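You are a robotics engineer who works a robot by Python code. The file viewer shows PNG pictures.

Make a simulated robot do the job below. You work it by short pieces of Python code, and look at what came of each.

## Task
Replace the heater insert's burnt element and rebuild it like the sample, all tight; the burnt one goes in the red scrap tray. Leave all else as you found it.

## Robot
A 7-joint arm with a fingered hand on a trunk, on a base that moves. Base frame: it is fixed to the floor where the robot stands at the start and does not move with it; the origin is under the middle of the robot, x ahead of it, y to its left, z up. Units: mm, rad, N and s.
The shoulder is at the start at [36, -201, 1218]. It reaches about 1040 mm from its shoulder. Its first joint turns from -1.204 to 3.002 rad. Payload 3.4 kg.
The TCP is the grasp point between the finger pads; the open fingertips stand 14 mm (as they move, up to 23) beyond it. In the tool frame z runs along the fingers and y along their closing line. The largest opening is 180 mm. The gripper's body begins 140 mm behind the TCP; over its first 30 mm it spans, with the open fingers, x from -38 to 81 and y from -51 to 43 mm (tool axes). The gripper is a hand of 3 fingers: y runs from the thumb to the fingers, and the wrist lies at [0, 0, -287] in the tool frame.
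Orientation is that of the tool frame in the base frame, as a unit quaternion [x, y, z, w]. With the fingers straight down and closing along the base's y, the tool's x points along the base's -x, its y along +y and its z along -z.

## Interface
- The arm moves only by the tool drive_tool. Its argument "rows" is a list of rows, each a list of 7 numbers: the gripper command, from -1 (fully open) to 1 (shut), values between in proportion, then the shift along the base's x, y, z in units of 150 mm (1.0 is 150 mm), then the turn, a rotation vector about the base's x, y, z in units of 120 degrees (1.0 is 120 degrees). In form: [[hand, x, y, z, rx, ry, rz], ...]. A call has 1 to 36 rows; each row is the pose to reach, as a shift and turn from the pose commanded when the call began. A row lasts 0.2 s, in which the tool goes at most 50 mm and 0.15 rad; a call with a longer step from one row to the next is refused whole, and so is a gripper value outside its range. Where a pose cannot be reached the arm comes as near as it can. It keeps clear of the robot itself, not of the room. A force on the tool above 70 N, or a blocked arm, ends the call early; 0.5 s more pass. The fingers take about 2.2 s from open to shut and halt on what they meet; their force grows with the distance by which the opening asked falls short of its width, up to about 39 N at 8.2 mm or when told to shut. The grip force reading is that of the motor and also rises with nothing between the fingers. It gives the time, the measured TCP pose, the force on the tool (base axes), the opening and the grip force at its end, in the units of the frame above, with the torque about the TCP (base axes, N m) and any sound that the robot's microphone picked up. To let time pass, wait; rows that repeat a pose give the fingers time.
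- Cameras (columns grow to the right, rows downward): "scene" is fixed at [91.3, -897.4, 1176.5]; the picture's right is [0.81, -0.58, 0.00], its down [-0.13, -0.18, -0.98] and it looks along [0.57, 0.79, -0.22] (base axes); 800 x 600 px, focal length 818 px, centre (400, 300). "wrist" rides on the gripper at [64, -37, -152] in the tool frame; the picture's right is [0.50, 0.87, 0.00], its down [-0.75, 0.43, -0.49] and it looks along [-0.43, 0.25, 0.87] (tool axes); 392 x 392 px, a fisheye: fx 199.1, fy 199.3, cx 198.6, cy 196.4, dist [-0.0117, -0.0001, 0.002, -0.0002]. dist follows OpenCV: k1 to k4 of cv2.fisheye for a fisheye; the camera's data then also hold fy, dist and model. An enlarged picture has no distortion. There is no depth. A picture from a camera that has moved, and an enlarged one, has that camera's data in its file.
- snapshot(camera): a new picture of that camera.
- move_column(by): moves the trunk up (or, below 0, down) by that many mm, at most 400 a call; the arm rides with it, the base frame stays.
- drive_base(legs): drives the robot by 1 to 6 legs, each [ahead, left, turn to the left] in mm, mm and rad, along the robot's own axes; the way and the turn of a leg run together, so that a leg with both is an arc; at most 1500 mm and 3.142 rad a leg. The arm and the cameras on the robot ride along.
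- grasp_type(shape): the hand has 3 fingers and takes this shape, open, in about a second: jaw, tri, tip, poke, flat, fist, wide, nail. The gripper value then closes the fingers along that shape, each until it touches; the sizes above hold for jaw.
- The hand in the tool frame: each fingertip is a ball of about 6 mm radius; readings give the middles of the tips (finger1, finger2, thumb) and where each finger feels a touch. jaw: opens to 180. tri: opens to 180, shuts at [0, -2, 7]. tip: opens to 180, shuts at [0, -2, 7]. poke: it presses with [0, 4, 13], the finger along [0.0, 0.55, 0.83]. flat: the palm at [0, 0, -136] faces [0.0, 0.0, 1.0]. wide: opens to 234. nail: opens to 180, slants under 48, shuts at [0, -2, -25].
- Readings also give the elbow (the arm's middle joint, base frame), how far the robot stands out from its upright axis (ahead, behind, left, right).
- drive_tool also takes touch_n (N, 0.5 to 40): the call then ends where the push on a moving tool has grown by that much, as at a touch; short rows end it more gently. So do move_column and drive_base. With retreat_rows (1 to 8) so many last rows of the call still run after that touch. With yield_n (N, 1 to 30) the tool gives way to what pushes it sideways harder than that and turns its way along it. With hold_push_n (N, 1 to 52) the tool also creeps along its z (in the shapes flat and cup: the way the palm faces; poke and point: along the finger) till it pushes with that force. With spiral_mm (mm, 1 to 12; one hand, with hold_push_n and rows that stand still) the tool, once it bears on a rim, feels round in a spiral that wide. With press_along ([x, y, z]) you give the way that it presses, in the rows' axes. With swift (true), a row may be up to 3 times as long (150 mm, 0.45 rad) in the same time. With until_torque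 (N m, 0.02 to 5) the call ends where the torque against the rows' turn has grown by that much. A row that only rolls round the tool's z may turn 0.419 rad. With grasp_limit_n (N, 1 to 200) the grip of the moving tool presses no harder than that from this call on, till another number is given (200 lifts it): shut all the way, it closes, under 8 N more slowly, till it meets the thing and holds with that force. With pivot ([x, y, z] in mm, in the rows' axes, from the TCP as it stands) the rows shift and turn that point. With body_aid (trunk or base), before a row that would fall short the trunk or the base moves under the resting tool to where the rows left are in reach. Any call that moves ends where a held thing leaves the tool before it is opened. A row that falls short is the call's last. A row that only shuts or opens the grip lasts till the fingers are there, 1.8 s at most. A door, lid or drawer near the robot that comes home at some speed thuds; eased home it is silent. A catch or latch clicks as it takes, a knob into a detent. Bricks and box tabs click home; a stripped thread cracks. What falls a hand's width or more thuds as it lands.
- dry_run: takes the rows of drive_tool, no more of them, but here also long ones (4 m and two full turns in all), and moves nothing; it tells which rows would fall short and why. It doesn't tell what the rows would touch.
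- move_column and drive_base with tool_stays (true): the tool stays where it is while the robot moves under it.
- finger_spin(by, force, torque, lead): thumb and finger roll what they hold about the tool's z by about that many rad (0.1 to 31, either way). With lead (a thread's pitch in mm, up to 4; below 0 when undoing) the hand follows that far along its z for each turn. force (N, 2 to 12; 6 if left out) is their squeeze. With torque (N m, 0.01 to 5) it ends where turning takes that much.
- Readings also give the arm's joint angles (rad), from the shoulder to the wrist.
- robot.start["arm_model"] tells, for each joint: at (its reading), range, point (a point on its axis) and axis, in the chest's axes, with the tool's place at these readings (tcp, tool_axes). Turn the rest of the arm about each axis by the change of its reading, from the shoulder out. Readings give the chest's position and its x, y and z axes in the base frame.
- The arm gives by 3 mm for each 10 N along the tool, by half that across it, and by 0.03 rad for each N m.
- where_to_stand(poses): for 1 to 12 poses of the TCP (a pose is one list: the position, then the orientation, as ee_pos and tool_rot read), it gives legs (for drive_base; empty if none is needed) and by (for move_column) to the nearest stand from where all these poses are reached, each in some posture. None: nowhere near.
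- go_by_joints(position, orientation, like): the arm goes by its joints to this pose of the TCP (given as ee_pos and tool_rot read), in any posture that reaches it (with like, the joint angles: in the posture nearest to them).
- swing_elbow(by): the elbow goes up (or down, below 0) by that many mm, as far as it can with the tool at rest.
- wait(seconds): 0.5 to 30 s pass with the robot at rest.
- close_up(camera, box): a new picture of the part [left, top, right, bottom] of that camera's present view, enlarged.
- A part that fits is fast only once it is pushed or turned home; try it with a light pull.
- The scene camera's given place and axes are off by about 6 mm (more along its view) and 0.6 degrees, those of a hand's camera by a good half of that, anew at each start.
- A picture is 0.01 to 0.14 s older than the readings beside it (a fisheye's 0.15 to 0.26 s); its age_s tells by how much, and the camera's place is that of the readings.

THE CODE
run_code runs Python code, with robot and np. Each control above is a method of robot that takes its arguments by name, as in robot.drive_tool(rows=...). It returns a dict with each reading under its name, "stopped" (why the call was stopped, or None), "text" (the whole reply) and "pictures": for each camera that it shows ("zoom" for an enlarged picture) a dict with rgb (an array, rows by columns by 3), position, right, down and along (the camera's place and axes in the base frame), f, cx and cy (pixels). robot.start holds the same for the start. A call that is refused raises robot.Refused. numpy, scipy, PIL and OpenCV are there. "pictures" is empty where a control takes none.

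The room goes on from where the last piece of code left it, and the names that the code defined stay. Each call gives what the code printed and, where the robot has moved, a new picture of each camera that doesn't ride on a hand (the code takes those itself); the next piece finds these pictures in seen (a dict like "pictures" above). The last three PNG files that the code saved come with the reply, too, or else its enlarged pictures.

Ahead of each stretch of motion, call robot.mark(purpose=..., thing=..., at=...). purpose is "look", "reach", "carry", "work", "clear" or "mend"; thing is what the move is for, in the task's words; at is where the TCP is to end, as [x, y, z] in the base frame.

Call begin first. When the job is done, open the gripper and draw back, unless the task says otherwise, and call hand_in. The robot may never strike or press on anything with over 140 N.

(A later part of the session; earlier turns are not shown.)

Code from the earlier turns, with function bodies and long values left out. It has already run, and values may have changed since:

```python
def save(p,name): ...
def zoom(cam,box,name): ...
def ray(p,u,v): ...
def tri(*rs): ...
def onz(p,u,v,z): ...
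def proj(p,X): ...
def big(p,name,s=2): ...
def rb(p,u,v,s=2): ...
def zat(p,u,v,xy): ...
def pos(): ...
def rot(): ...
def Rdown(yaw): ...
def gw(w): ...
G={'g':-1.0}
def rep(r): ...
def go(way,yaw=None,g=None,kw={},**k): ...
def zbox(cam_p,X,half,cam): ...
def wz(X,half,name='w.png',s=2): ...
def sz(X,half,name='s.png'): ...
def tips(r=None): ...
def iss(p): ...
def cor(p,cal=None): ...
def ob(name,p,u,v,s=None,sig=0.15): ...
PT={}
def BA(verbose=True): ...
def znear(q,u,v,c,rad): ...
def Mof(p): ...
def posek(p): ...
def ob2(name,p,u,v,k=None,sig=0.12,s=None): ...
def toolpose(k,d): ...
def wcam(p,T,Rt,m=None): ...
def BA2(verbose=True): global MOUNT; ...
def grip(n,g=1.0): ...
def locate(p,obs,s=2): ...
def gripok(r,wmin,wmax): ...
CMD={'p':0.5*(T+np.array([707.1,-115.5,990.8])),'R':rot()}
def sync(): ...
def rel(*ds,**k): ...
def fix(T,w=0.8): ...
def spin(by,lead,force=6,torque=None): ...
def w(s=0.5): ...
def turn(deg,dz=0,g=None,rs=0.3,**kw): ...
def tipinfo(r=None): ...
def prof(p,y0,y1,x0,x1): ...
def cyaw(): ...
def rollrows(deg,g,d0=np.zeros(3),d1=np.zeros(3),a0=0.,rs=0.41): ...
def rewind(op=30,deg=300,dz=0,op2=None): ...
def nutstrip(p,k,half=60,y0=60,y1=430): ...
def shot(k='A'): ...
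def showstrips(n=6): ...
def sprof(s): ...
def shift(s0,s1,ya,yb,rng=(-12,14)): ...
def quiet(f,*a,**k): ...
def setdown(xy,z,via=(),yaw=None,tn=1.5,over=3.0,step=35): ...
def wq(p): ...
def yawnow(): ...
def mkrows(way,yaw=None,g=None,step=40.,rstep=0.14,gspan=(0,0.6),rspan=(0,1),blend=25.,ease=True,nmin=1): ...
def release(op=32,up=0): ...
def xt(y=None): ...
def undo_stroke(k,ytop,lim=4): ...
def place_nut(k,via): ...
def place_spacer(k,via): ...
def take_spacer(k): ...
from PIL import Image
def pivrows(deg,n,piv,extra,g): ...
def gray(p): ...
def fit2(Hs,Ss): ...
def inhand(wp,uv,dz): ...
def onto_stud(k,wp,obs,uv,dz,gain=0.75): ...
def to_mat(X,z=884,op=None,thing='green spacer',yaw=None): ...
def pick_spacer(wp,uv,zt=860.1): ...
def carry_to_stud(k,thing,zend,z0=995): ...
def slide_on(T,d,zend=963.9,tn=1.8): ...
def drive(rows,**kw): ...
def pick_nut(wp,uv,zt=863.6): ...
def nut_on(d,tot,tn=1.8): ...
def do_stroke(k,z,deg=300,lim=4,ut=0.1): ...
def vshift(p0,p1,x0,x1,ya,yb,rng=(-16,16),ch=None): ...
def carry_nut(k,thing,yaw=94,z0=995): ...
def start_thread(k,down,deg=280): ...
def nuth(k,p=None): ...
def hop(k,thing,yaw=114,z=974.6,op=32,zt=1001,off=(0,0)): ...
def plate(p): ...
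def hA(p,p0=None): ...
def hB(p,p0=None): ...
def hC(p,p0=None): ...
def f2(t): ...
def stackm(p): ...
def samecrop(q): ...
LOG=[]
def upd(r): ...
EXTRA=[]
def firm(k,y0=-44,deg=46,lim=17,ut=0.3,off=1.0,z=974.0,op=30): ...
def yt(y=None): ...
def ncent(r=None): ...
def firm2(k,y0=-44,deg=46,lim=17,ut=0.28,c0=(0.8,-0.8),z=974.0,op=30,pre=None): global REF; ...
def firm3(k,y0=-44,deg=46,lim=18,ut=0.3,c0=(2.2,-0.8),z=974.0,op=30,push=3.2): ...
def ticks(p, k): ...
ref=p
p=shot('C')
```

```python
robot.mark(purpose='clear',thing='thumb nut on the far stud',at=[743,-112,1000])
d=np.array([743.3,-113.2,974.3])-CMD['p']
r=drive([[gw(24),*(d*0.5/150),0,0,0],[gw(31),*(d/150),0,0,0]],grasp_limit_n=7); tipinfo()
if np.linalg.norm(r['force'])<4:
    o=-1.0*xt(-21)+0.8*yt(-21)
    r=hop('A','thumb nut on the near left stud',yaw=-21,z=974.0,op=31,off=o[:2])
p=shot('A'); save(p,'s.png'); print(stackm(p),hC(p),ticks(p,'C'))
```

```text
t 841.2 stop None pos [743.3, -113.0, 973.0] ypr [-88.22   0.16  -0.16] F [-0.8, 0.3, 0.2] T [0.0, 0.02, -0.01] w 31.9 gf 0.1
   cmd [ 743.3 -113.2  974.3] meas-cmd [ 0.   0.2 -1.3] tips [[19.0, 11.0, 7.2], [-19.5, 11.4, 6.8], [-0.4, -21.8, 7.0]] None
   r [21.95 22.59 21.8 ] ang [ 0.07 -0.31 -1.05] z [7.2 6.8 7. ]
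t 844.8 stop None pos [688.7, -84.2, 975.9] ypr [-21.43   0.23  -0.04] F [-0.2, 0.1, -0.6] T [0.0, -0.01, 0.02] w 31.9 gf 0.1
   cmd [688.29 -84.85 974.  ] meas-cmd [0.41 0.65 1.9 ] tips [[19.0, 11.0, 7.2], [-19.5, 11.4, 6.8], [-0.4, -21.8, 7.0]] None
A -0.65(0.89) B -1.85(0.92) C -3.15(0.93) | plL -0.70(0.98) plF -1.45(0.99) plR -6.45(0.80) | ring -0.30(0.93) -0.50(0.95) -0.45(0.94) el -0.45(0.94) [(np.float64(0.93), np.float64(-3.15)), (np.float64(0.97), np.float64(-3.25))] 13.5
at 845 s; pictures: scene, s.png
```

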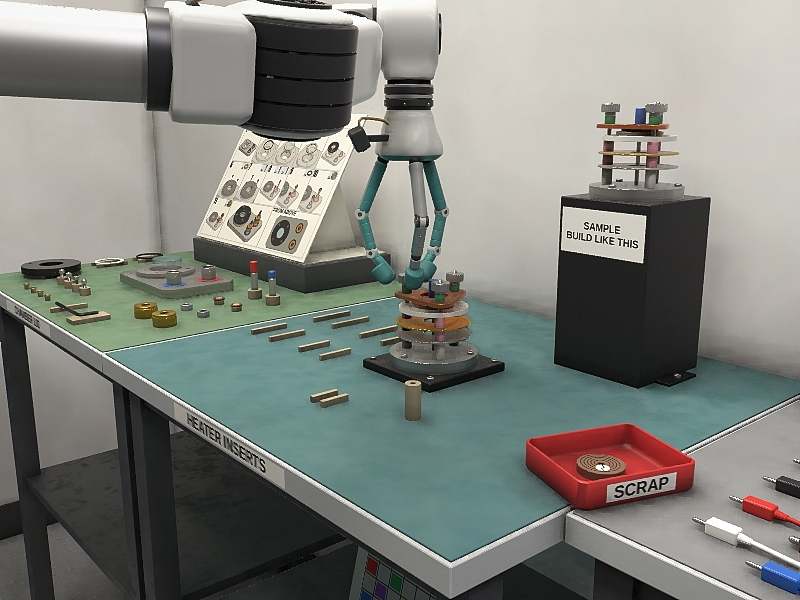

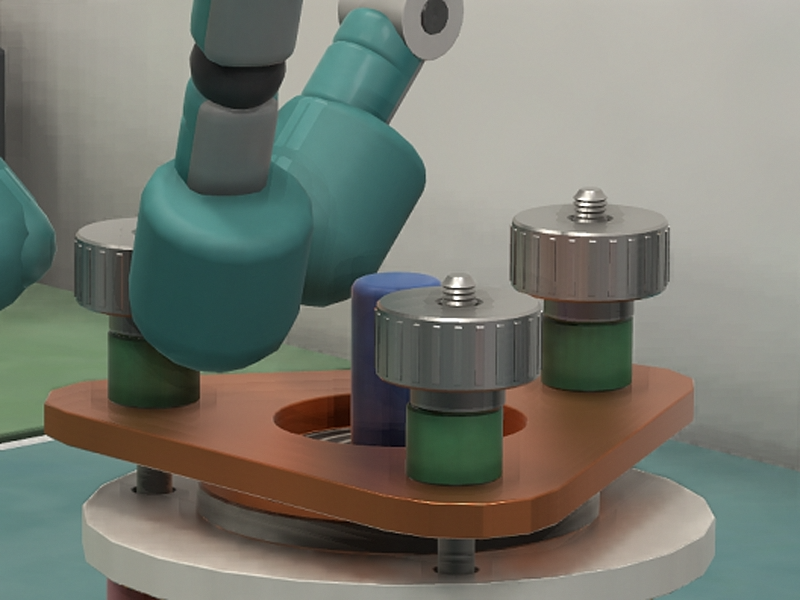

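```python
robot.mark(purpose='work',thing='thumb nut on the near left stud, tighten',at=[687,-85,974])
def firm4(k,y0=-44,deg=46,lim=18,ut=0.2,c0=(2.2,-0.8),z=974.0,op=30,push=3.2):
    P=np.array([PT[k][0],PT[k][1],z]); tgt=P-c0[0]*xt(y0)-c0[1]*yt(y0)
    dy=y0-yawnow()
    if abs(dy)>1:
        if G['g']>gw(28):
            e=(P-CMD['p']); big_=np.linalg.norm(e[:2])>3.5
            rows=[[gw(24),*(e*0.4/150),0,0,0],[gw(op),*(e*0.8/150),0,0,0]] if big_ else [[gw(op),0,0,0,0,0,0]]
            r=quiet(drive,rows,grasp_limit_n=7)
            if np.linalg.norm(r['force'])>5: print('force on opening',r['force'],r['fingertips']); return r
        d=tgt-CMD['p']
        n=max(2,int(np.ceil(abs(np.radians(dy))/0.36)),int(np.ceil(np.linalg.norm(d)/1.2)))
        r=quiet(drive,[[gw(op),*(d*i/n/150),0,0,dy*i/n/120] for i in range(1,n+1)],grasp_limit_n=7)
    r=quiet(drive,[[1,0,0,0,0,0,0]],grasp_limit_n=7); rad,ang,zz=tipinfo(); c,rr=ncent(); print('   ',r['ee_pos'],r['force'],r['gripper_force'],'c',c,rr)
    if rad.mean()<=13.3 or np.abs(ang).max()>20: print('bad grip'); return r
    ym=y0-deg*0.6
    d=push*xt(ym)+np.clip(c[1]+1.2,0,2)*yt(ym)
    n=int(np.ceil(deg/23.6)); rows=[[1,*(d*i/n/150),0,0,-deg*i/n/120] for i in range(1,n+1)]
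    r=drive(rows,grasp_limit_n=lim,until_torque=ut); tipinfo(); c,rr=ncent()
    rn=-(c[0]*xt()+c[1]*yt())/1000; F=np.array(r['force'])
    print('yaw',yawnow(),'c',c,'torque about nut %.3f'%(r['wrist_torque'][2]+rn[0]*F[1]-rn[1]*F[0]))
    return r
def report(k,ref=None):
    p=shot(k); save(p,'s.png'); h={'A':hA,'B':hB,'C':hC}[k]
    print(stackm(p)); print(k,[f2(t) for t in h(p)],'vs ref',[f2(t) for t in h(p,ref)] if ref else '','phase',ticks(p,k),[e for e in EXTRA if not any('stopped' in kk for kk in e)])
    return p
r=firm4('A',y0=-21,deg=69,lim=18,push=2.0)
pA=report('A')
```

```text
r [15.75 12.65 15.7 ] ang [-1.16 -3.06 -0.73] z [7.1 7.6 7.9]
    [688.7, -84.4, 975.7] [-1.2, -1.8, 0.1] 5.4 c [ 1.84 -1.07] 14.772411994663663
t 848.0 stop None pos [688.0, -84.6, 973.9] ypr [-90.16  -0.57  -0.08] F [-1.1, -8.0, -0.1] T [-0.08, 0.04, 0.1] w 17.9 gf 18.1
   cmd [687.48 -83.02 974.  ] meas-cmd [ 0.52 -1.58 -0.1 ] tips [[10.9, 6.1, 5.3], [-10.2, 7.3, 7.6], [-0.7, -15.1, 7.0]] [[8.2, 4.7, 5.9], [-8.1, 5.3, 6.7], [0.5, -11.9, 7.0]]
   r [12.49 12.54 15.12] ang [-0.77 -5.59 -2.65] z [5.3 7.6 7. ]
yaw -90.00000000000003 c [-0.12 -1.64] torque about nut 0.087
A -2.15(0.96) B -2.20(0.99) C -3.40(0.94) | plL -1.20(0.99) plF -1.30(0.97) plR -0.30(0.76) | ring 1.20(0.96) 0.35(0.95) -0.40(0.90) el -0.50(0.97)
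A ['-2.35(0.91)', '-2.25(0.96)'] vs ref  phase 10.3 []
at 848 s; pictures: scene, s.png
```

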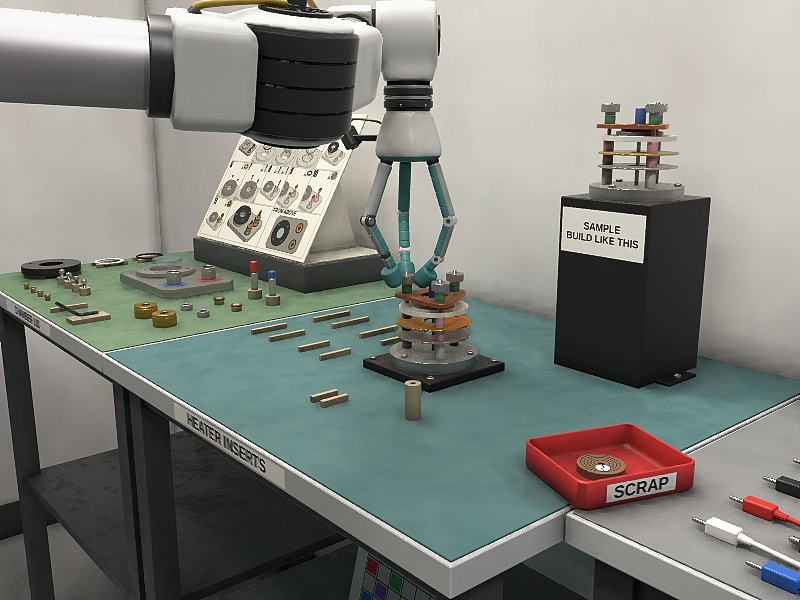

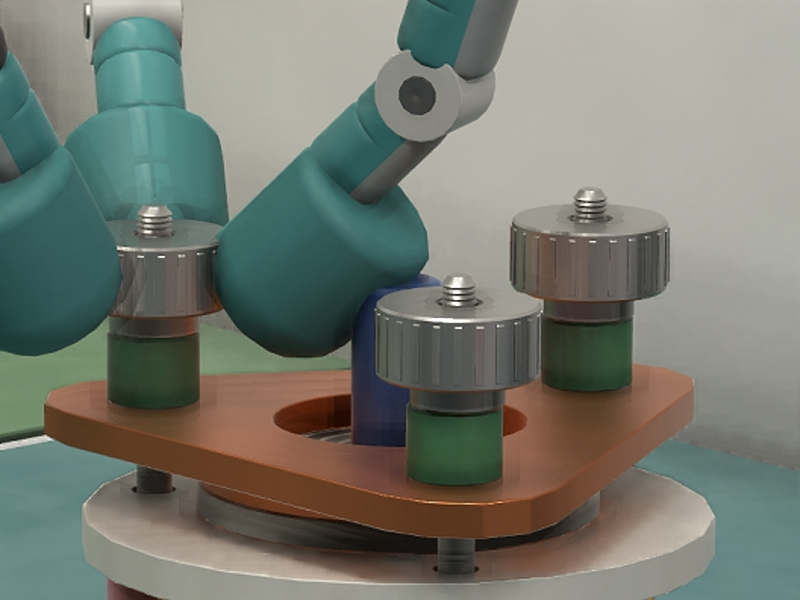

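```python
r=firm4('A',y0=-21,deg=69,lim=19,c0=(1.2,-0.6),push=2.2)
pA=report('A',pA)
```

```text
r [16.17 10.36 15.5 ] ang [ 4.67 -0.77  0.  ] z [5.4 7.6 7. ]
    [689.9, -84.6, 974.5] [2.7, -0.1, -0.2] 7.1 c [ 3.75 -1.59] 14.407327321790357
t 855.5 stop None pos [689.1, -90.8, 974.1] ypr [-90.16  -0.57   0.08] F [1.1, -11.5, -0.2] T [-0.04, -0.04, 0.13] w 19.6 gf 19.1
   cmd [687.48 -83.36 974.  ] meas-cmd [ 1.62 -7.44  0.1 ] tips [[11.2, 9.5, 6.4], [-6.2, 4.3, 6.3], [0.4, -14.9, 6.1]] [[8.9, 6.8, 6.3], [-3.7, 3.7, 5.9], [2.4, -12.7, 6.1]]
   r [14.69  7.55 14.91] ang [10.31 -4.74  1.54] z [6.4 6.3 6.1]
yaw -89.99999999999997 c [ 5.3  -2.48] torque about nut 0.107
A -3.60(0.91) B -2.15(0.99) C -3.40(0.93) | plL -2.15(0.99) plF -1.05(0.94) plR -0.55(0.82) | ring 0.85(0.95) 0.30(0.95) -0.45(0.86) el -0.70(0.96)
A ['-3.30(0.89)', '-3.15(0.97)'] vs ref ['-1.10(0.84)', '-1.00(0.96)'] phase 13.7 []
at 855 s; pictures: scene, s.png
```

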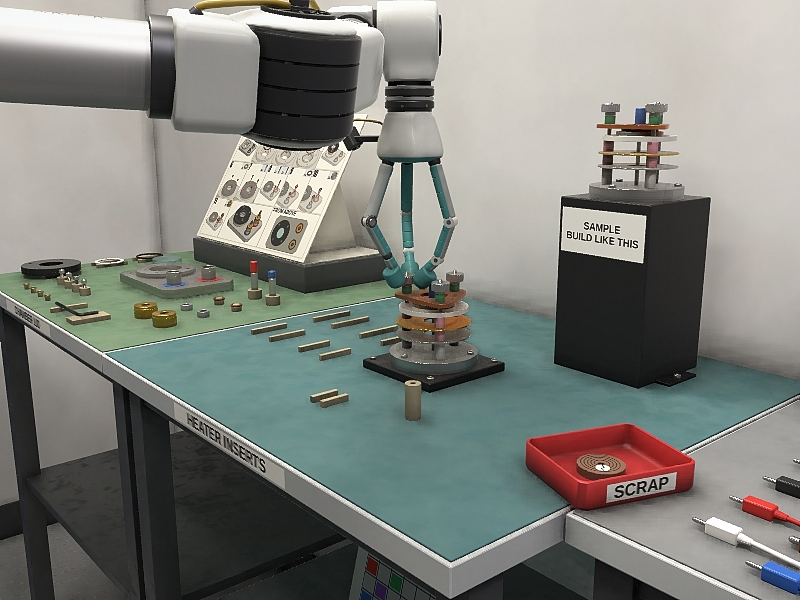

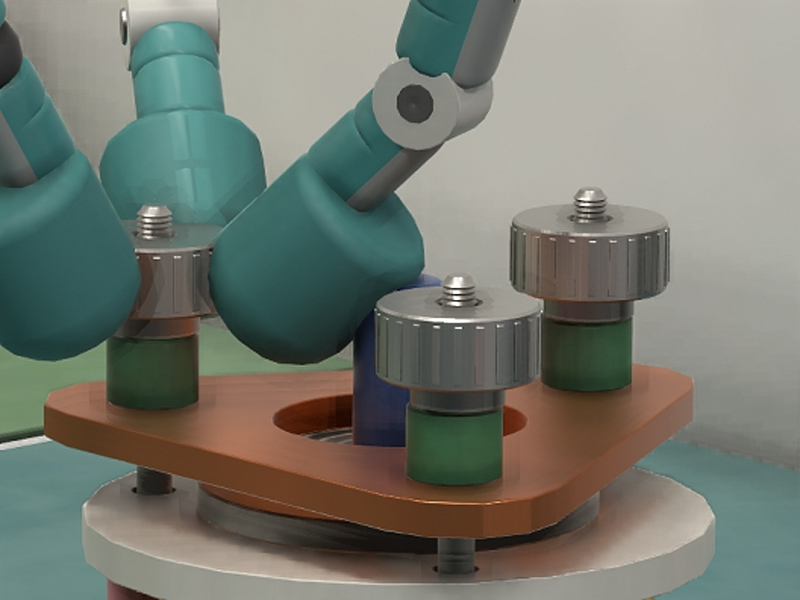

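```python
r=firm4('A',y0=-44,deg=46,lim=20,c0=(0.3,-0.3),push=3.0)
pA=report('A',pA)
```

```text
r [13.43 13.72 15.  ] ang [-0.57 -0.68  0.38] z [6.6 7.3 6.4]
    [686.8, -84.8, 975.7] [-1.1, 0.2, 0.3] 7.2 c [-0.18 -0.93] 14.068886023609107
t 862.1 stop None pos [687.5, -78.9, 973.4] ypr [-90.49  -0.08  -0.08] F [4.2, 2.5, 0.3] T [-0.01, -0.06, 0.0] w 18.1 gf 20.0
   cmd [686.9 -82.5 974. ] meas-cmd [ 0.6  3.6 -0.6] tips [[7.0, 0.8, 4.7], [-6.8, 12.9, 5.7], [-0.4, -12.7, 5.3]] [[3.2, 0.8, 5.0], [-6.4, 10.5, 6.0], [-1.5, -8.6, 4.6]]
   r [ 7.05 14.58 12.71] ang [-23.48 -32.2   -1.8 ] z [4.7 5.7 5.3]
yaw -90.00000000000003 c [-6.44 -0.61] torque about nut -0.026
A -3.25(0.98) B -2.35(0.98) C -3.40(0.94) | plL -2.25(0.99) plF -1.00(0.93) plR -0.25(0.80) | ring 0.85(0.94) 0.35(0.97) -0.55(0.92) el -0.70(0.97)
A ['-3.30(0.92)', '-3.25(0.97)'] vs ref ['-0.10(0.99)', '-0.10(0.99)'] phase 3.9 []
at 862 s; pictures: scene, s.png
```

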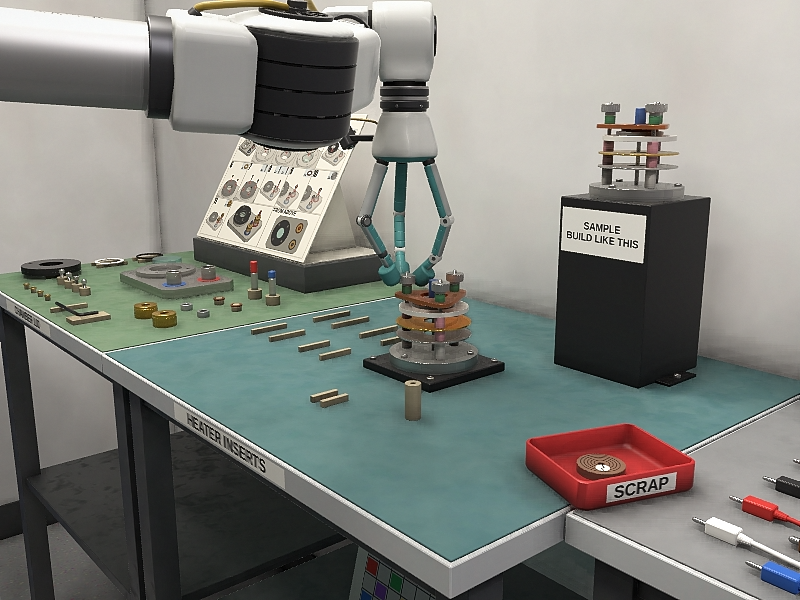

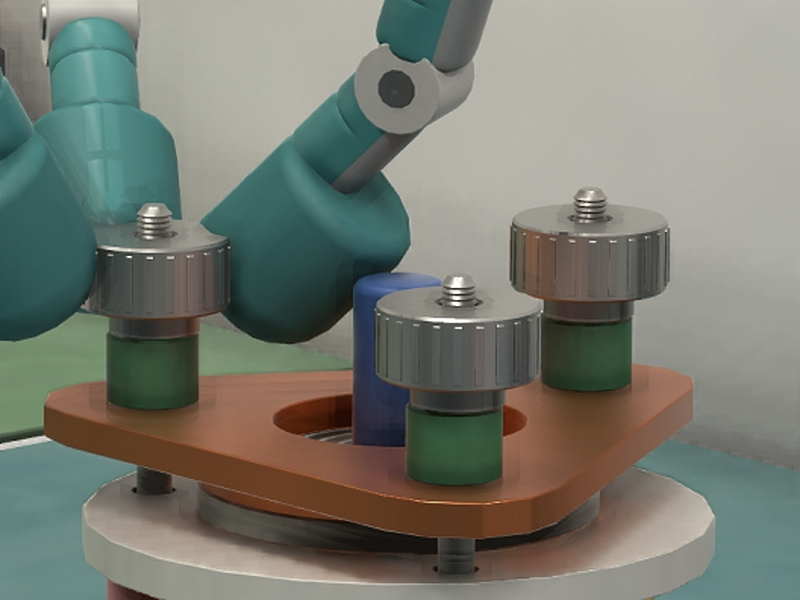

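```python
def firm5(k,y0=-44,deg=46,lim=20,ut=0.2,c0=(2.5,-0.5),z=974.0,op=31):
    P=np.array([PT[k][0],PT[k][1],z]); tgt=P-c0[0]*xt(y0)-c0[1]*yt(y0)
    dy=y0-yawnow()
    if abs(dy)>1:
        if G['g']>gw(28):
            e=(P-CMD['p']); big_=np.linalg.norm(e[:2])>2.5
            rows=[[gw(24),*(e*0.4/150),0,0,0],[gw(op),*(e*0.8/150),0,0,0]] if big_ else [[gw(op),0,0,0,0,0,0]]
            r=quiet(drive,rows,grasp_limit_n=7)
            if np.linalg.norm(r['force'])>5: print('force on opening',r['force'],r['fingertips']); return r
        d=tgt-CMD['p']
        n=max(2,int(np.ceil(abs(np.radians(dy))/0.36)),int(np.ceil(np.linalg.norm(d)/1.2)))
        r=quiet(drive,[[gw(op),*(d*i/n/150),0,0,dy*i/n/120] for i in range(1,n+1)],grasp_limit_n=7)
    r=quiet(drive,[[1,0,0,0,0,0,0]],grasp_limit_n=7); rad,ang,zz=tipinfo(); c,rr=ncent(); print('   ',r['ee_pos'],r['force'],r['gripper_force'],'c',c,rr)
    if rad.mean()<=13.3 or np.abs(ang).max()>20: print('bad grip'); return r
    ym=y0-deg*0.6; push=np.clip(c[0]-0.3,0,3.3)
    d=push*xt(ym)+np.clip(c[1]+1.2,0,2)*yt(ym)
    n=int(np.ceil(deg/23.6)); rows=[[1,*(d*i/n/150),0,0,-deg*i/n/120] for i in range(1,n+1)]
    r=drive(rows,grasp_limit_n=lim,until_torque=ut); tipinfo(); c,rr=ncent()
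    rn=-(c[0]*xt()+c[1]*yt())/1000; F=np.array(r['force'])
    print('yaw',yawnow(),'c',c,'torque about nut %.3f'%(r['wrist_torque'][2]+rn[0]*F[1]-rn[1]*F[0]))
    return r
r=firm5('A',lim=21,ut=0.22)
pA=report('A',pA)
```

```text
r [15.78 10.92 16.4 ] ang [2.58 1.56 0.35] z [6.8 6.8 7.1]
    [689.5, -85.8, 973.7] [0.9, -1.0, 0.2] 4.9 c [ 3.13 -2.06] 14.657876644387054
t 867.8 stop None pos [688.7, -84.7, 974.1] ypr [-90.49  -0.16  -0.32] F [-1.7, -6.7, 0.1] T [-0.06, 0.02, 0.14] w 18.0 gf 21.3
   cmd [688.42 -84.13 974.  ] meas-cmd [ 0.28 -0.57  0.1 ] tips [[12.4, 4.1, 7.1], [-5.7, 9.1, 5.7], [0.0, -16.3, 5.7]] [[9.4, 2.4, 7.2], [-5.5, 7.8, 5.8], [0.2, -12.7, 5.8]]
   r [13.06 10.74 16.3 ] ang [-11.7  -27.94   0.  ] z [7.1 5.7 5.7]
yaw -90.00000000000003 c [ 0.76 -2.79] torque about nut 0.120
A -3.40(0.94) B -2.20(0.99) C -3.40(0.94) | plL -2.45(0.99) plF -0.70(0.90) plR -0.20(0.80) | ring 0.80(0.95) 0.35(0.96) -0.45(0.90) el -1.25(0.97)
A ['-3.40(0.88)', '-3.35(0.96)'] vs ref ['-0.10(0.99)', '-0.10(0.99)'] phase 1.5 []
at 868 s; pictures: scene, s.png
```

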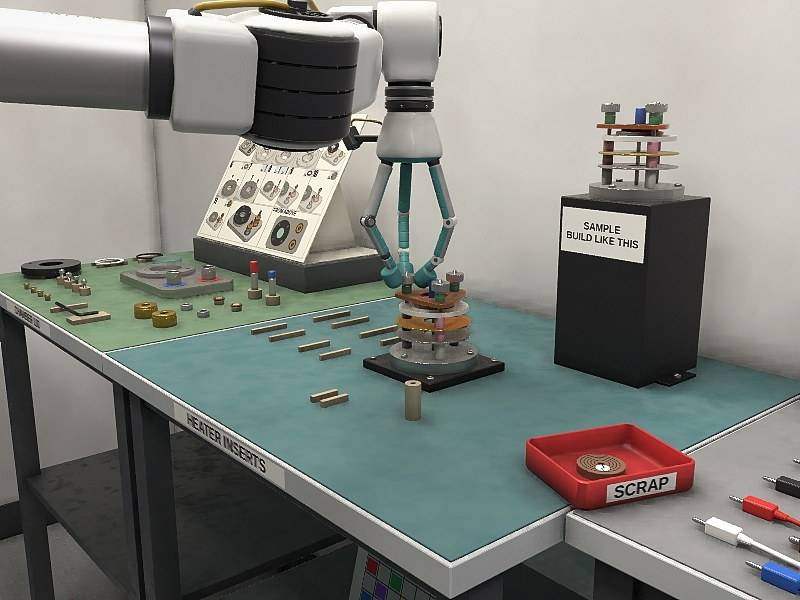

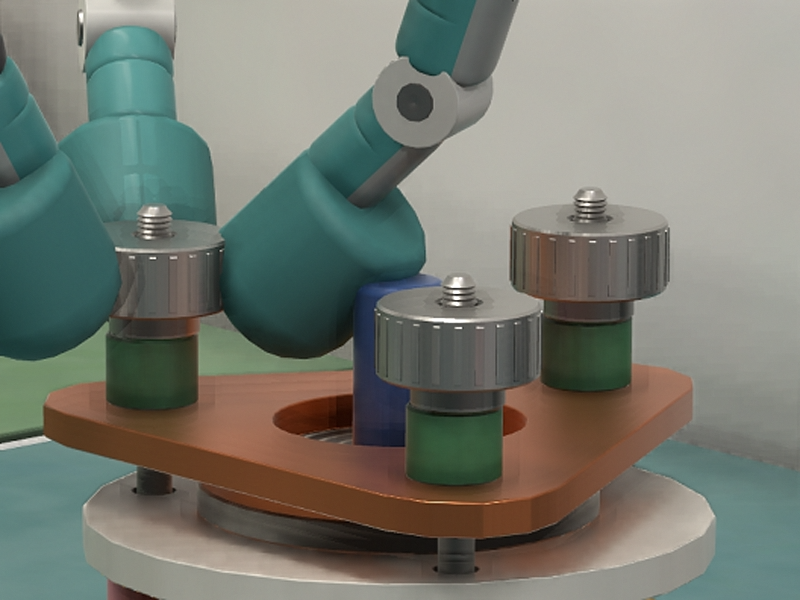

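```python
def firm6(k,y0=-44,deg=46,lim=25,ut=0.22,c0=(3.3,0.3),z=974.0,op=32,keep=2.0):
    P=np.array([PT[k][0],PT[k][1],z]); tgt=P-c0[0]*xt(y0)-c0[1]*yt(y0)
    dy=y0-yawnow()
    if abs(dy)>1:
        if G['g']>gw(28):
            e=(P-CMD['p']); big_=np.linalg.norm(e[:2])>3.5
            rows=[[gw(24),*(e*0.4/150),0,0,0],[gw(op),*(e*0.8/150),0,0,0]] if big_ else [[gw(op),0,0,0,0,0,0]]
            r=quiet(drive,rows,grasp_limit_n=7)
            if np.linalg.norm(r['force'])>5: print('force on opening',r['force'],r['fingertips']); return r
        d=tgt-CMD['p']
        n=max(2,int(np.ceil(abs(np.radians(dy))/0.36)),int(np.ceil(np.linalg.norm(d)/1.2)))
        r=quiet(drive,[[gw(op),*(d*i/n/150),0,0,dy*i/n/120] for i in range(1,n+1)],grasp_limit_n=7)
    r=quiet(drive,[[1,0,0,0,0,0,0]],grasp_limit_n=7); rad,ang,zz=tipinfo(); c,rr=ncent(); print('   ',r['ee_pos'],r['force'],r['gripper_force'],'c',c,rr)
    if rad.mean()<=13.0 or np.abs(ang).max()>20: print('bad grip'); return r
    N=CMD['p']+c[0]*xt()+c[1]*yt(); y1=y0-deg
    d=N-keep*xt(y1)+1.0*yt(y1)-CMD['p']; print('    d',d)
    if np.linalg.norm(d)>3.8: d*=3.8/np.linalg.norm(d)
    n=int(np.ceil(deg/23.6)); rows=[[1,*(d*i/n/150),0,0,-deg*i/n/120] for i in range(1,n+1)]
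    r=drive(rows,grasp_limit_n=lim,until_torque=ut); tipinfo(); c,rr=ncent()
    rn=-(c[0]*xt()+c[1]*yt())/1000; F=np.array(r['force'])
    print('yaw',yawnow(),'c',c,'torque about nut %.3f'%(r['wrist_torque'][2]+rn[0]*F[1]-rn[1]*F[0]))
    return r
r=firm6('A',keep=1.5)
pA=report('A',pA)
```

```text
r [16.43 11.94 14.7 ] ang [-0.47  3.65 -1.17] z [8.  6.7 7. ]
    [690.2, -87.1, 974.9] [-0.5, 0.5, -0.3] 4.6 c [ 2.6  -0.49] 14.508249421199586
    d [-1.21 -0.04  0.  ]
EXTRA {'stopped in row 2': 'the torque grew by the amount asked; the commanded pose is now the measured one'}
t 874.9 stop stopped in row 2: the torque grew by the amount asked; the commanded pose is now the measured one pos [687.5, -92.7, 974.7] ypr [-90.16  -0.08  -0.41] F [-3.2, -2.9, 0.7] T [0.1, -0.01, 0.29] w 16.4 gf 24.7
   cmd [687.5 -92.7 974.7] meas-cmd [0. 0. 0.] tips [[20.2, 0.8, 8.2], [-2.6, 8.3, 4.8], [-0.2, -11.6, 6.2]] [[18.6, 1.2, 7.1], [0.4, 6.2, 5.0], [1.4, -9.8, 6.2]]
   r [20.22  8.7  11.6 ] ang [-27.73 -42.61  -0.99] z [8.2 4.8 6.2]
yaw -90.16179279914482 c [ 7.1  -0.63] torque about nut 0.266
A -8.00(0.32) B -2.10(0.98) C -3.40(0.93) | plL -2.80(0.99) plF -0.60(0.91) plR -0.25(0.82) | ring 0.70(0.93) 0.35(0.95) -0.55(0.88) el -1.35(0.97)
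A ['-3.35(0.80)', '-3.50(0.94)'] vs ref ['-0.05(0.55)', '-0.20(0.96)'] phase 1.2 []
at 875 s; pictures: scene, s.png
```

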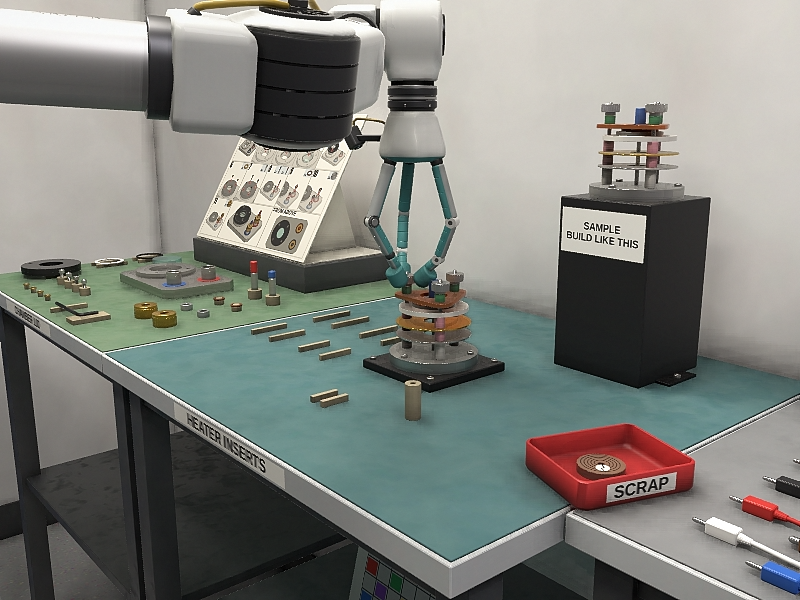

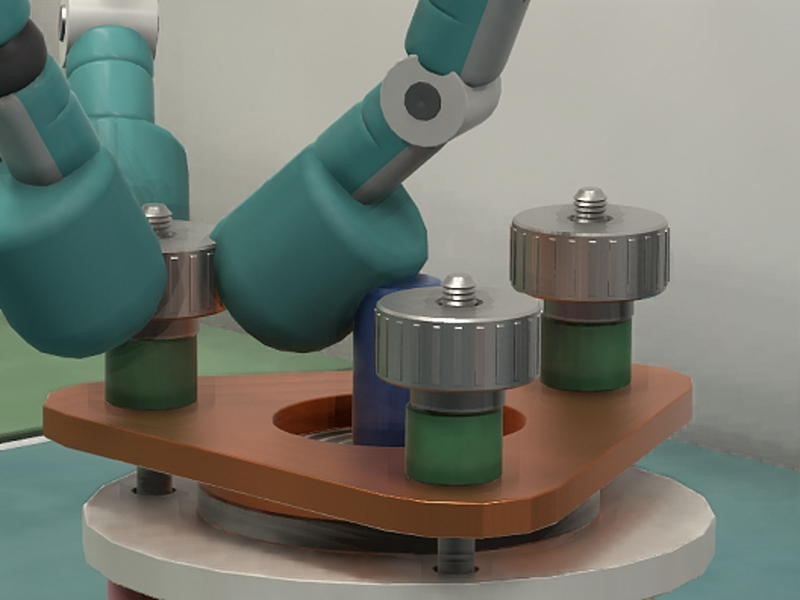

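```python
robot.mark(purpose='clear',thing='thumb nut on the near left stud',at=[687,-85,1000])
d=np.array([687.3,-86.2,974.5])-CMD['p']
r=drive([[gw(24),*(d*0.5/150),0,0,0],[gw(31),*(d/150),0,0,0]],grasp_limit_n=7); tipinfo()
if np.linalg.norm(r['force'])<4:
    o=-2.0*xt(-21)+0.3*yt(-21)
    r=hop('B','thumb nut on the near right stud',yaw=-21,z=974.0,op=32,off=o[:2])
    p=shot('A'); print(stackm(p),hA(p),ticks(p,'A'))
    if np.linalg.norm(r['force'])<3:
        robot.mark(purpose='work',thing='thumb nut on the near right stud, tighten',at=[692,-147,974])
        r=firm6('B',y0=-21,deg=69,lim=19,ut=0.22,keep=1.0)
        pB=report('B')
```

```text
t 876.1 stop None pos [689.6, -85.2, 974.2] ypr [-90.16  -0.16  -0.32] F [-0.4, 1.3, 1.4] T [-0.06, -0.01, 0.05] w 32.3 gf 0.1
   cmd [687.3 -86.2 974.5] meas-cmd [ 2.3  1.  -0.3] tips [[19.8, 10.4, 7.7], [-16.7, 11.2, 7.2], [-0.2, -23.6, 7.0]] [None, [-24.6, 15.7, 7.7], None]
   r [22.37 20.11 23.6 ] ang [-2.29 -3.85 -0.49] z [7.7 7.2 7. ]
t 879.9 stop None pos [695.2, -146.9, 974.2] ypr [-20.73  -0.53  -0.37] F [0.8, -0.5, 1.0] T [0.01, 0.01, -0.02] w 32.9 gf 0.0
   cmd [ 693.96 -147.63  974.  ] meas-cmd [1.24 0.73 0.2 ] tips [[18.4, 11.1, 7.2], [-19.9, 12.1, 7.2], [-0.2, -23.6, 7.0]] None
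A -3.40(0.96) B -1.60(0.97) C 1.00(0.23) | plL -3.35(0.99) plF -0.80(0.88) plR -6.55(0.75) | ring -0.60(0.89) -4.50(0.56) -2.75(0.96) el -1.50(0.93) [(np.float64(0.84), np.float64(-3.35)), (np.float64(0.74), np.float64(-3.7))] 12.0
   r [15.4  12.04 15.9 ] ang [ 1.73 -2.11  0.72] z [6.5 6.9 6.8]
    [695.2, -147.0, 973.7] [0.1, -0.6, 0.5] 5.2 c [ 2.08 -1.45] 14.576299055247379
    d [-1.46 -1.6   0.  ]
EXTRA {'stopped in row 3': 'the torque grew by the amount asked; the commanded pose is now the measured one'}
t 882.8 stop stopped in row 3: the torque grew by the amount asked; the commanded pose is now the measured one pos [692.8, -152.7, 971.9] ypr [-88.21  -0.56  -0.74] F [-0.6, -3.3, 0.9] T [0.04, -0.02, 0.25] w 18.0 gf 19.2
   cmd [ 692.8 -152.7  971.9] meas-cmd [0. 0. 0.] tips [[16.8, 5.0, 7.5], [-6.6, 5.1, 6.0], [0.0, -14.8, 5.5]] [[14.3, 3.6, 6.4], [-4.4, 3.7, 5.6], [1.8, -11.7, 6.9]]
   r [17.53  8.34 14.8 ] ang [-13.43  -7.69   0.  ] z [7.5 6.  5.5]
yaw -88.21366878122556 c [ 5.07 -2.07] torque about nut 0.240
A -3.55(0.96) B -1.40(0.38) C -3.60(0.82) | plL -3.15(0.99) plF -1.35(0.95) plR -3.95(0.18) | ring 0.50(0.92) 0.25(0.92) -2.30(0.96) el -1.45(0.96)
B ['-2.35(0.87)', '-3.25(0.75)'] vs ref  phase 9.3 []
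at 883 s; pictures: scene, s.png
```

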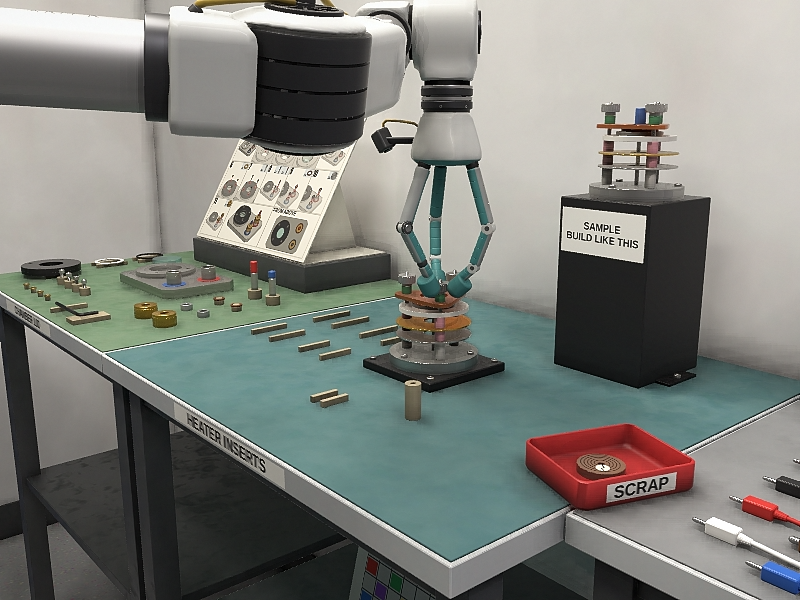

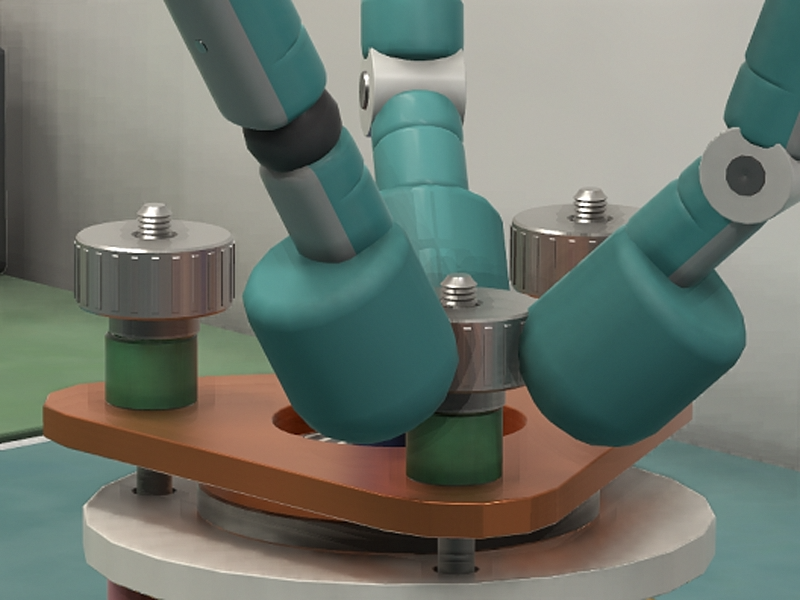

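```python
r=firm6('B',y0=-44,deg=46,lim=23,ut=0.24,c0=(2.2,0.3),keep=1.5)
pB2=report('B',pB)
Image.fromarray(np.vstack([q['rgb'][300:347,373:543] for q in (pB,pB2)])).resize((1020,564),Image.LANCZOS).save('a.png')
```

```text
r [16.83 11.81 15.8 ] ang [-0.85  2.78 -0.73] z [8.1 7.2 6.5]
    [694.1, -147.9, 974.9] [-2.3, 0.3, 0.2] 5.8 c [ 2.98 -1.15] 14.990730106327405
    d [-1.95 -0.26  0.  ]
t 888.7 stop None pos [692.5, -152.5, 974.4] ypr [-90.16  -0.49  -0.81] F [1.7, -4.1, -1.5] T [0.03, -0.02, 0.2] w 16.5 gf 23.3
   cmd [ 691.51 -149.39  974.  ] meas-cmd [ 0.99 -3.11  0.4 ] tips [[18.7, 0.9, 7.2], [0.4, 10.4, 4.9], [-0.1, -13.1, 6.7]] [[15.0, 0.4, 7.6], [0.1, 7.5, 6.2], [1.0, -10.9, 6.0]]
   r [18.72 10.41 13.1 ] ang [-27.24 -62.2   -0.44] z [7.2 4.9 6.7]
yaw -90.0 c [ 5.85 -1.47] torque about nut 0.204
A -3.60(0.95) B 25.50(0.32) C 27.50(0.59) | plL -3.15(0.99) plF -1.30(0.93) plR -7.10(0.34) | ring 0.45(0.92) -0.40(0.83) -1.65(0.96) el -1.40(0.95)
B ['-2.40(0.83)', '-3.25(0.78)'] vs ref ['-0.10(0.99)', '-0.00(0.99)'] phase 12.9 []
at 889 s; pictures: scene, s.png, a.png
```

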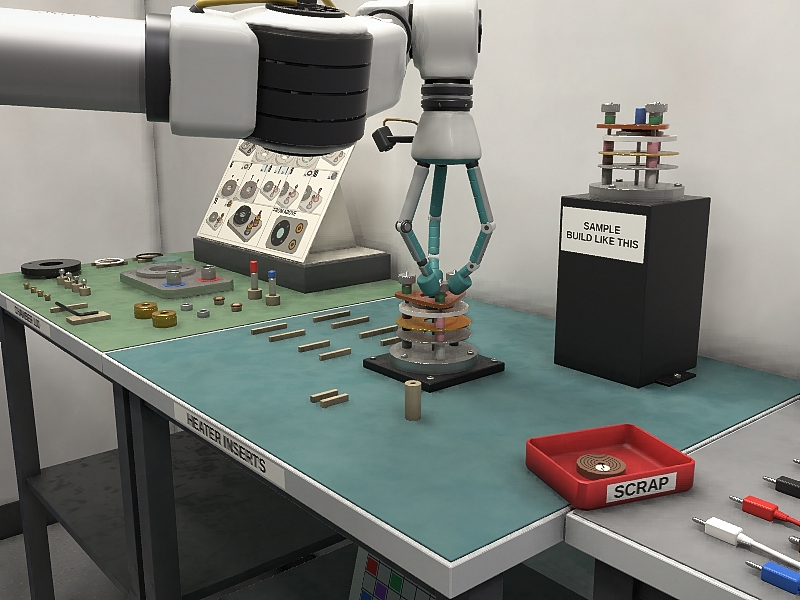

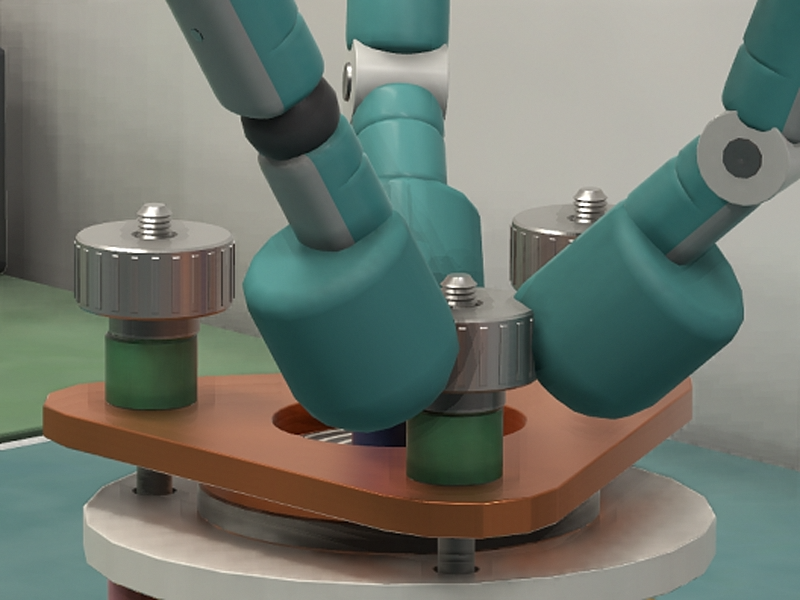

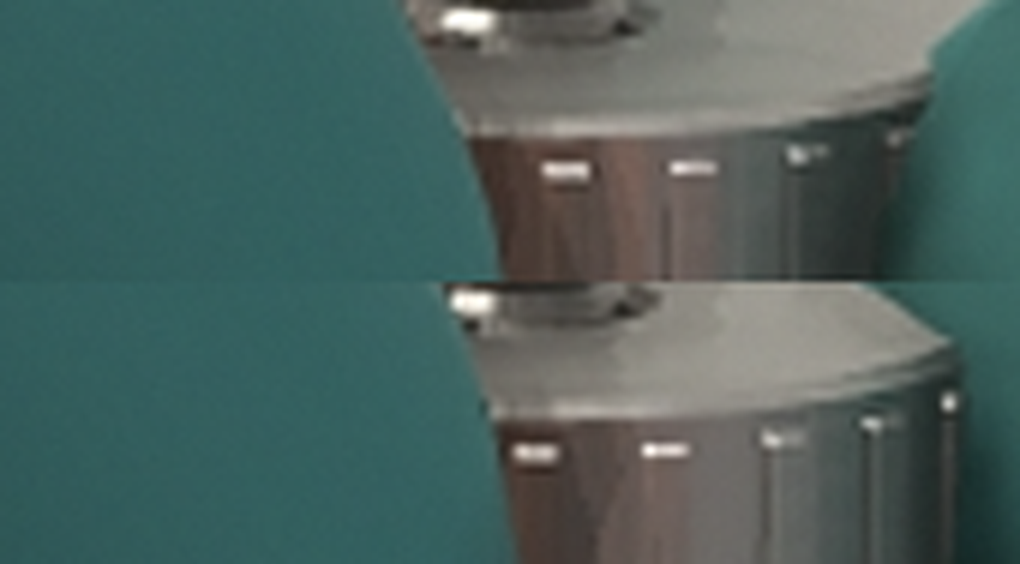

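```python
r=firm6('B',y0=-44,deg=46,lim=28,ut=0.26,c0=(2.6,0.3),keep=1.5)
pB3=report('B',pB2)
Image.fromarray(np.vstack([q['rgb'][300:347,373:543] for q in (pB2,pB3)])).resize((1020,564),Image.LANCZOS).save('a.png')
```

```text
force on opening [-1.6, -18.5, 11.7] [[4.5, 8.9, 2.0], [-19.2, 11.1, 7.2], [0.4, -22.6, 7.0]]
A -3.60(0.95) B 10.40(0.39) C 16.45(0.43) | plL -3.15(0.99) plF -1.30(0.96) plR -3.55(0.80) | ring 0.45(0.94) 1.85(0.84) -1.55(0.97) el -1.45(0.97)
B ['-2.55(0.67)', '-3.05(0.85)'] vs ref ['-0.10(0.92)', '-0.05(0.98)'] phase 7.2 []
at 891 s; pictures: scene, s.png, a.png
```

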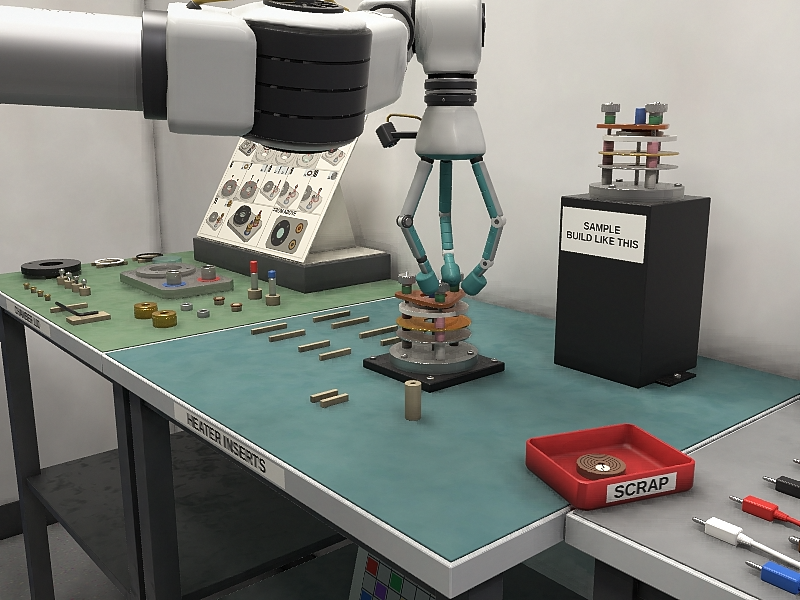

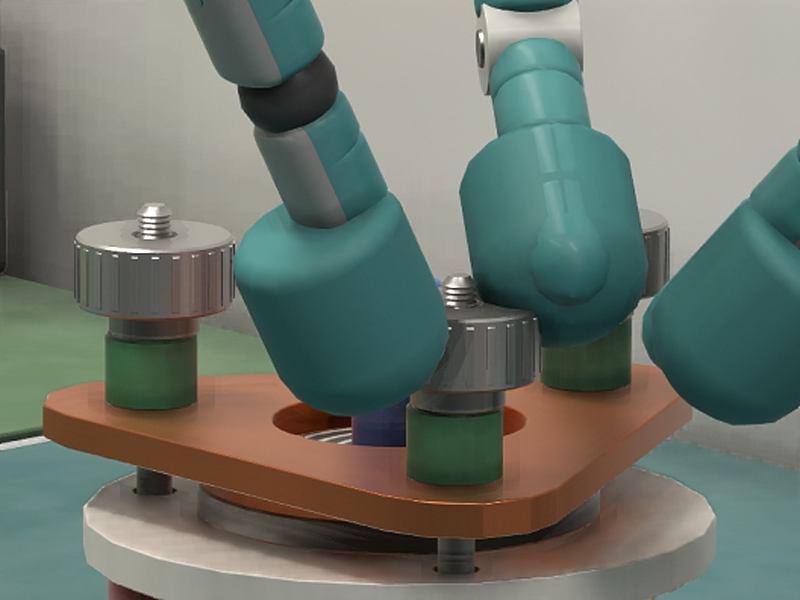

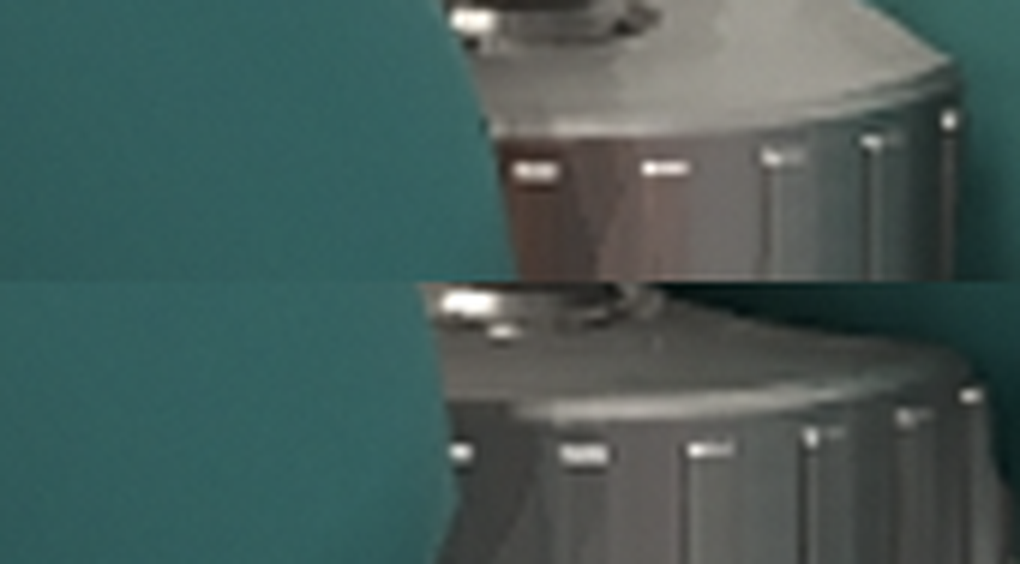

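```python
print(LOG[-1][:420]); w131=wz(PT['B'],40,'w.png')
robot.mark(purpose='mend',thing='free the fingertip from the thumb nut on the near right stud',at=[692,-150,992])
g=G['g']
r=drive([[g,0,-1.5/150,6/150,0,0,0],[g,0,-2/150,12/150,0,0,0],[g,0,-1/150,17/150,0,0,0]]); tipinfo()
pB3=report('B',pB2)
```

```text
t: 891.0
ee_pos: [693.3, -162.6, 980.4]
tool_rot: [0.712, 0.702, -0.007, 0.003]
force: [-1.6, -18.5, 11.7]
mean force: [-2.07, -9.58, 6.31]
wrist_torque: [-0.03, -0.04, -0.1]
width: 31.1
gripper_force: 0.1
shape: tip
fingertips: [[4.5, 8.9, 2.0], [-19.2, 11.1, 7.2], [0.4, -22.6, 7.0]]
touch: [[6.9, 5.6, 8.0], -, -]
joint angles: [1.527, 0.471, -1.314, 1.349, 1.435, -1.784, 0.867]
elbow: [386.8, -347.7, 1203.8]
joints
t 893.0 stop None pos [691.6, -150.6, 993.6] ypr [-90.    -0.32  -0.65] F [0.8, -0.5, -0.4] T [-0.03, 0.04, 0.0] w 32.5 gf 0.0
   cmd [ 691.51 -150.39  991.  ] meas-cmd [ 0.09 -0.21  2.6 ] tips [[19.9, 12.4, 6.7], [-19.2, 11.1, 7.2], [0.4, -22.6, 7.0]] None
   r [23.45 22.18 22.6 ] ang [ 1.93 -0.03  1.01] z [6.7 7.2 7. ]
A -3.35(0.96) B -2.15(0.93) C 27.55(0.56) | plL -3.35(0.99) plF -1.50(0.99) plR -5.55(0.79) | ring -0.80(0.95) -0.60(0.92) -3.25(0.95) el -2.45(0.97)
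B ['-1.80(0.84)', '-2.35(0.80)'] vs ref ['0.40(0.94)', '0.45(0.97)'] phase 7.5 []
at 893 s; pictures: scene, w.png, s.png
```

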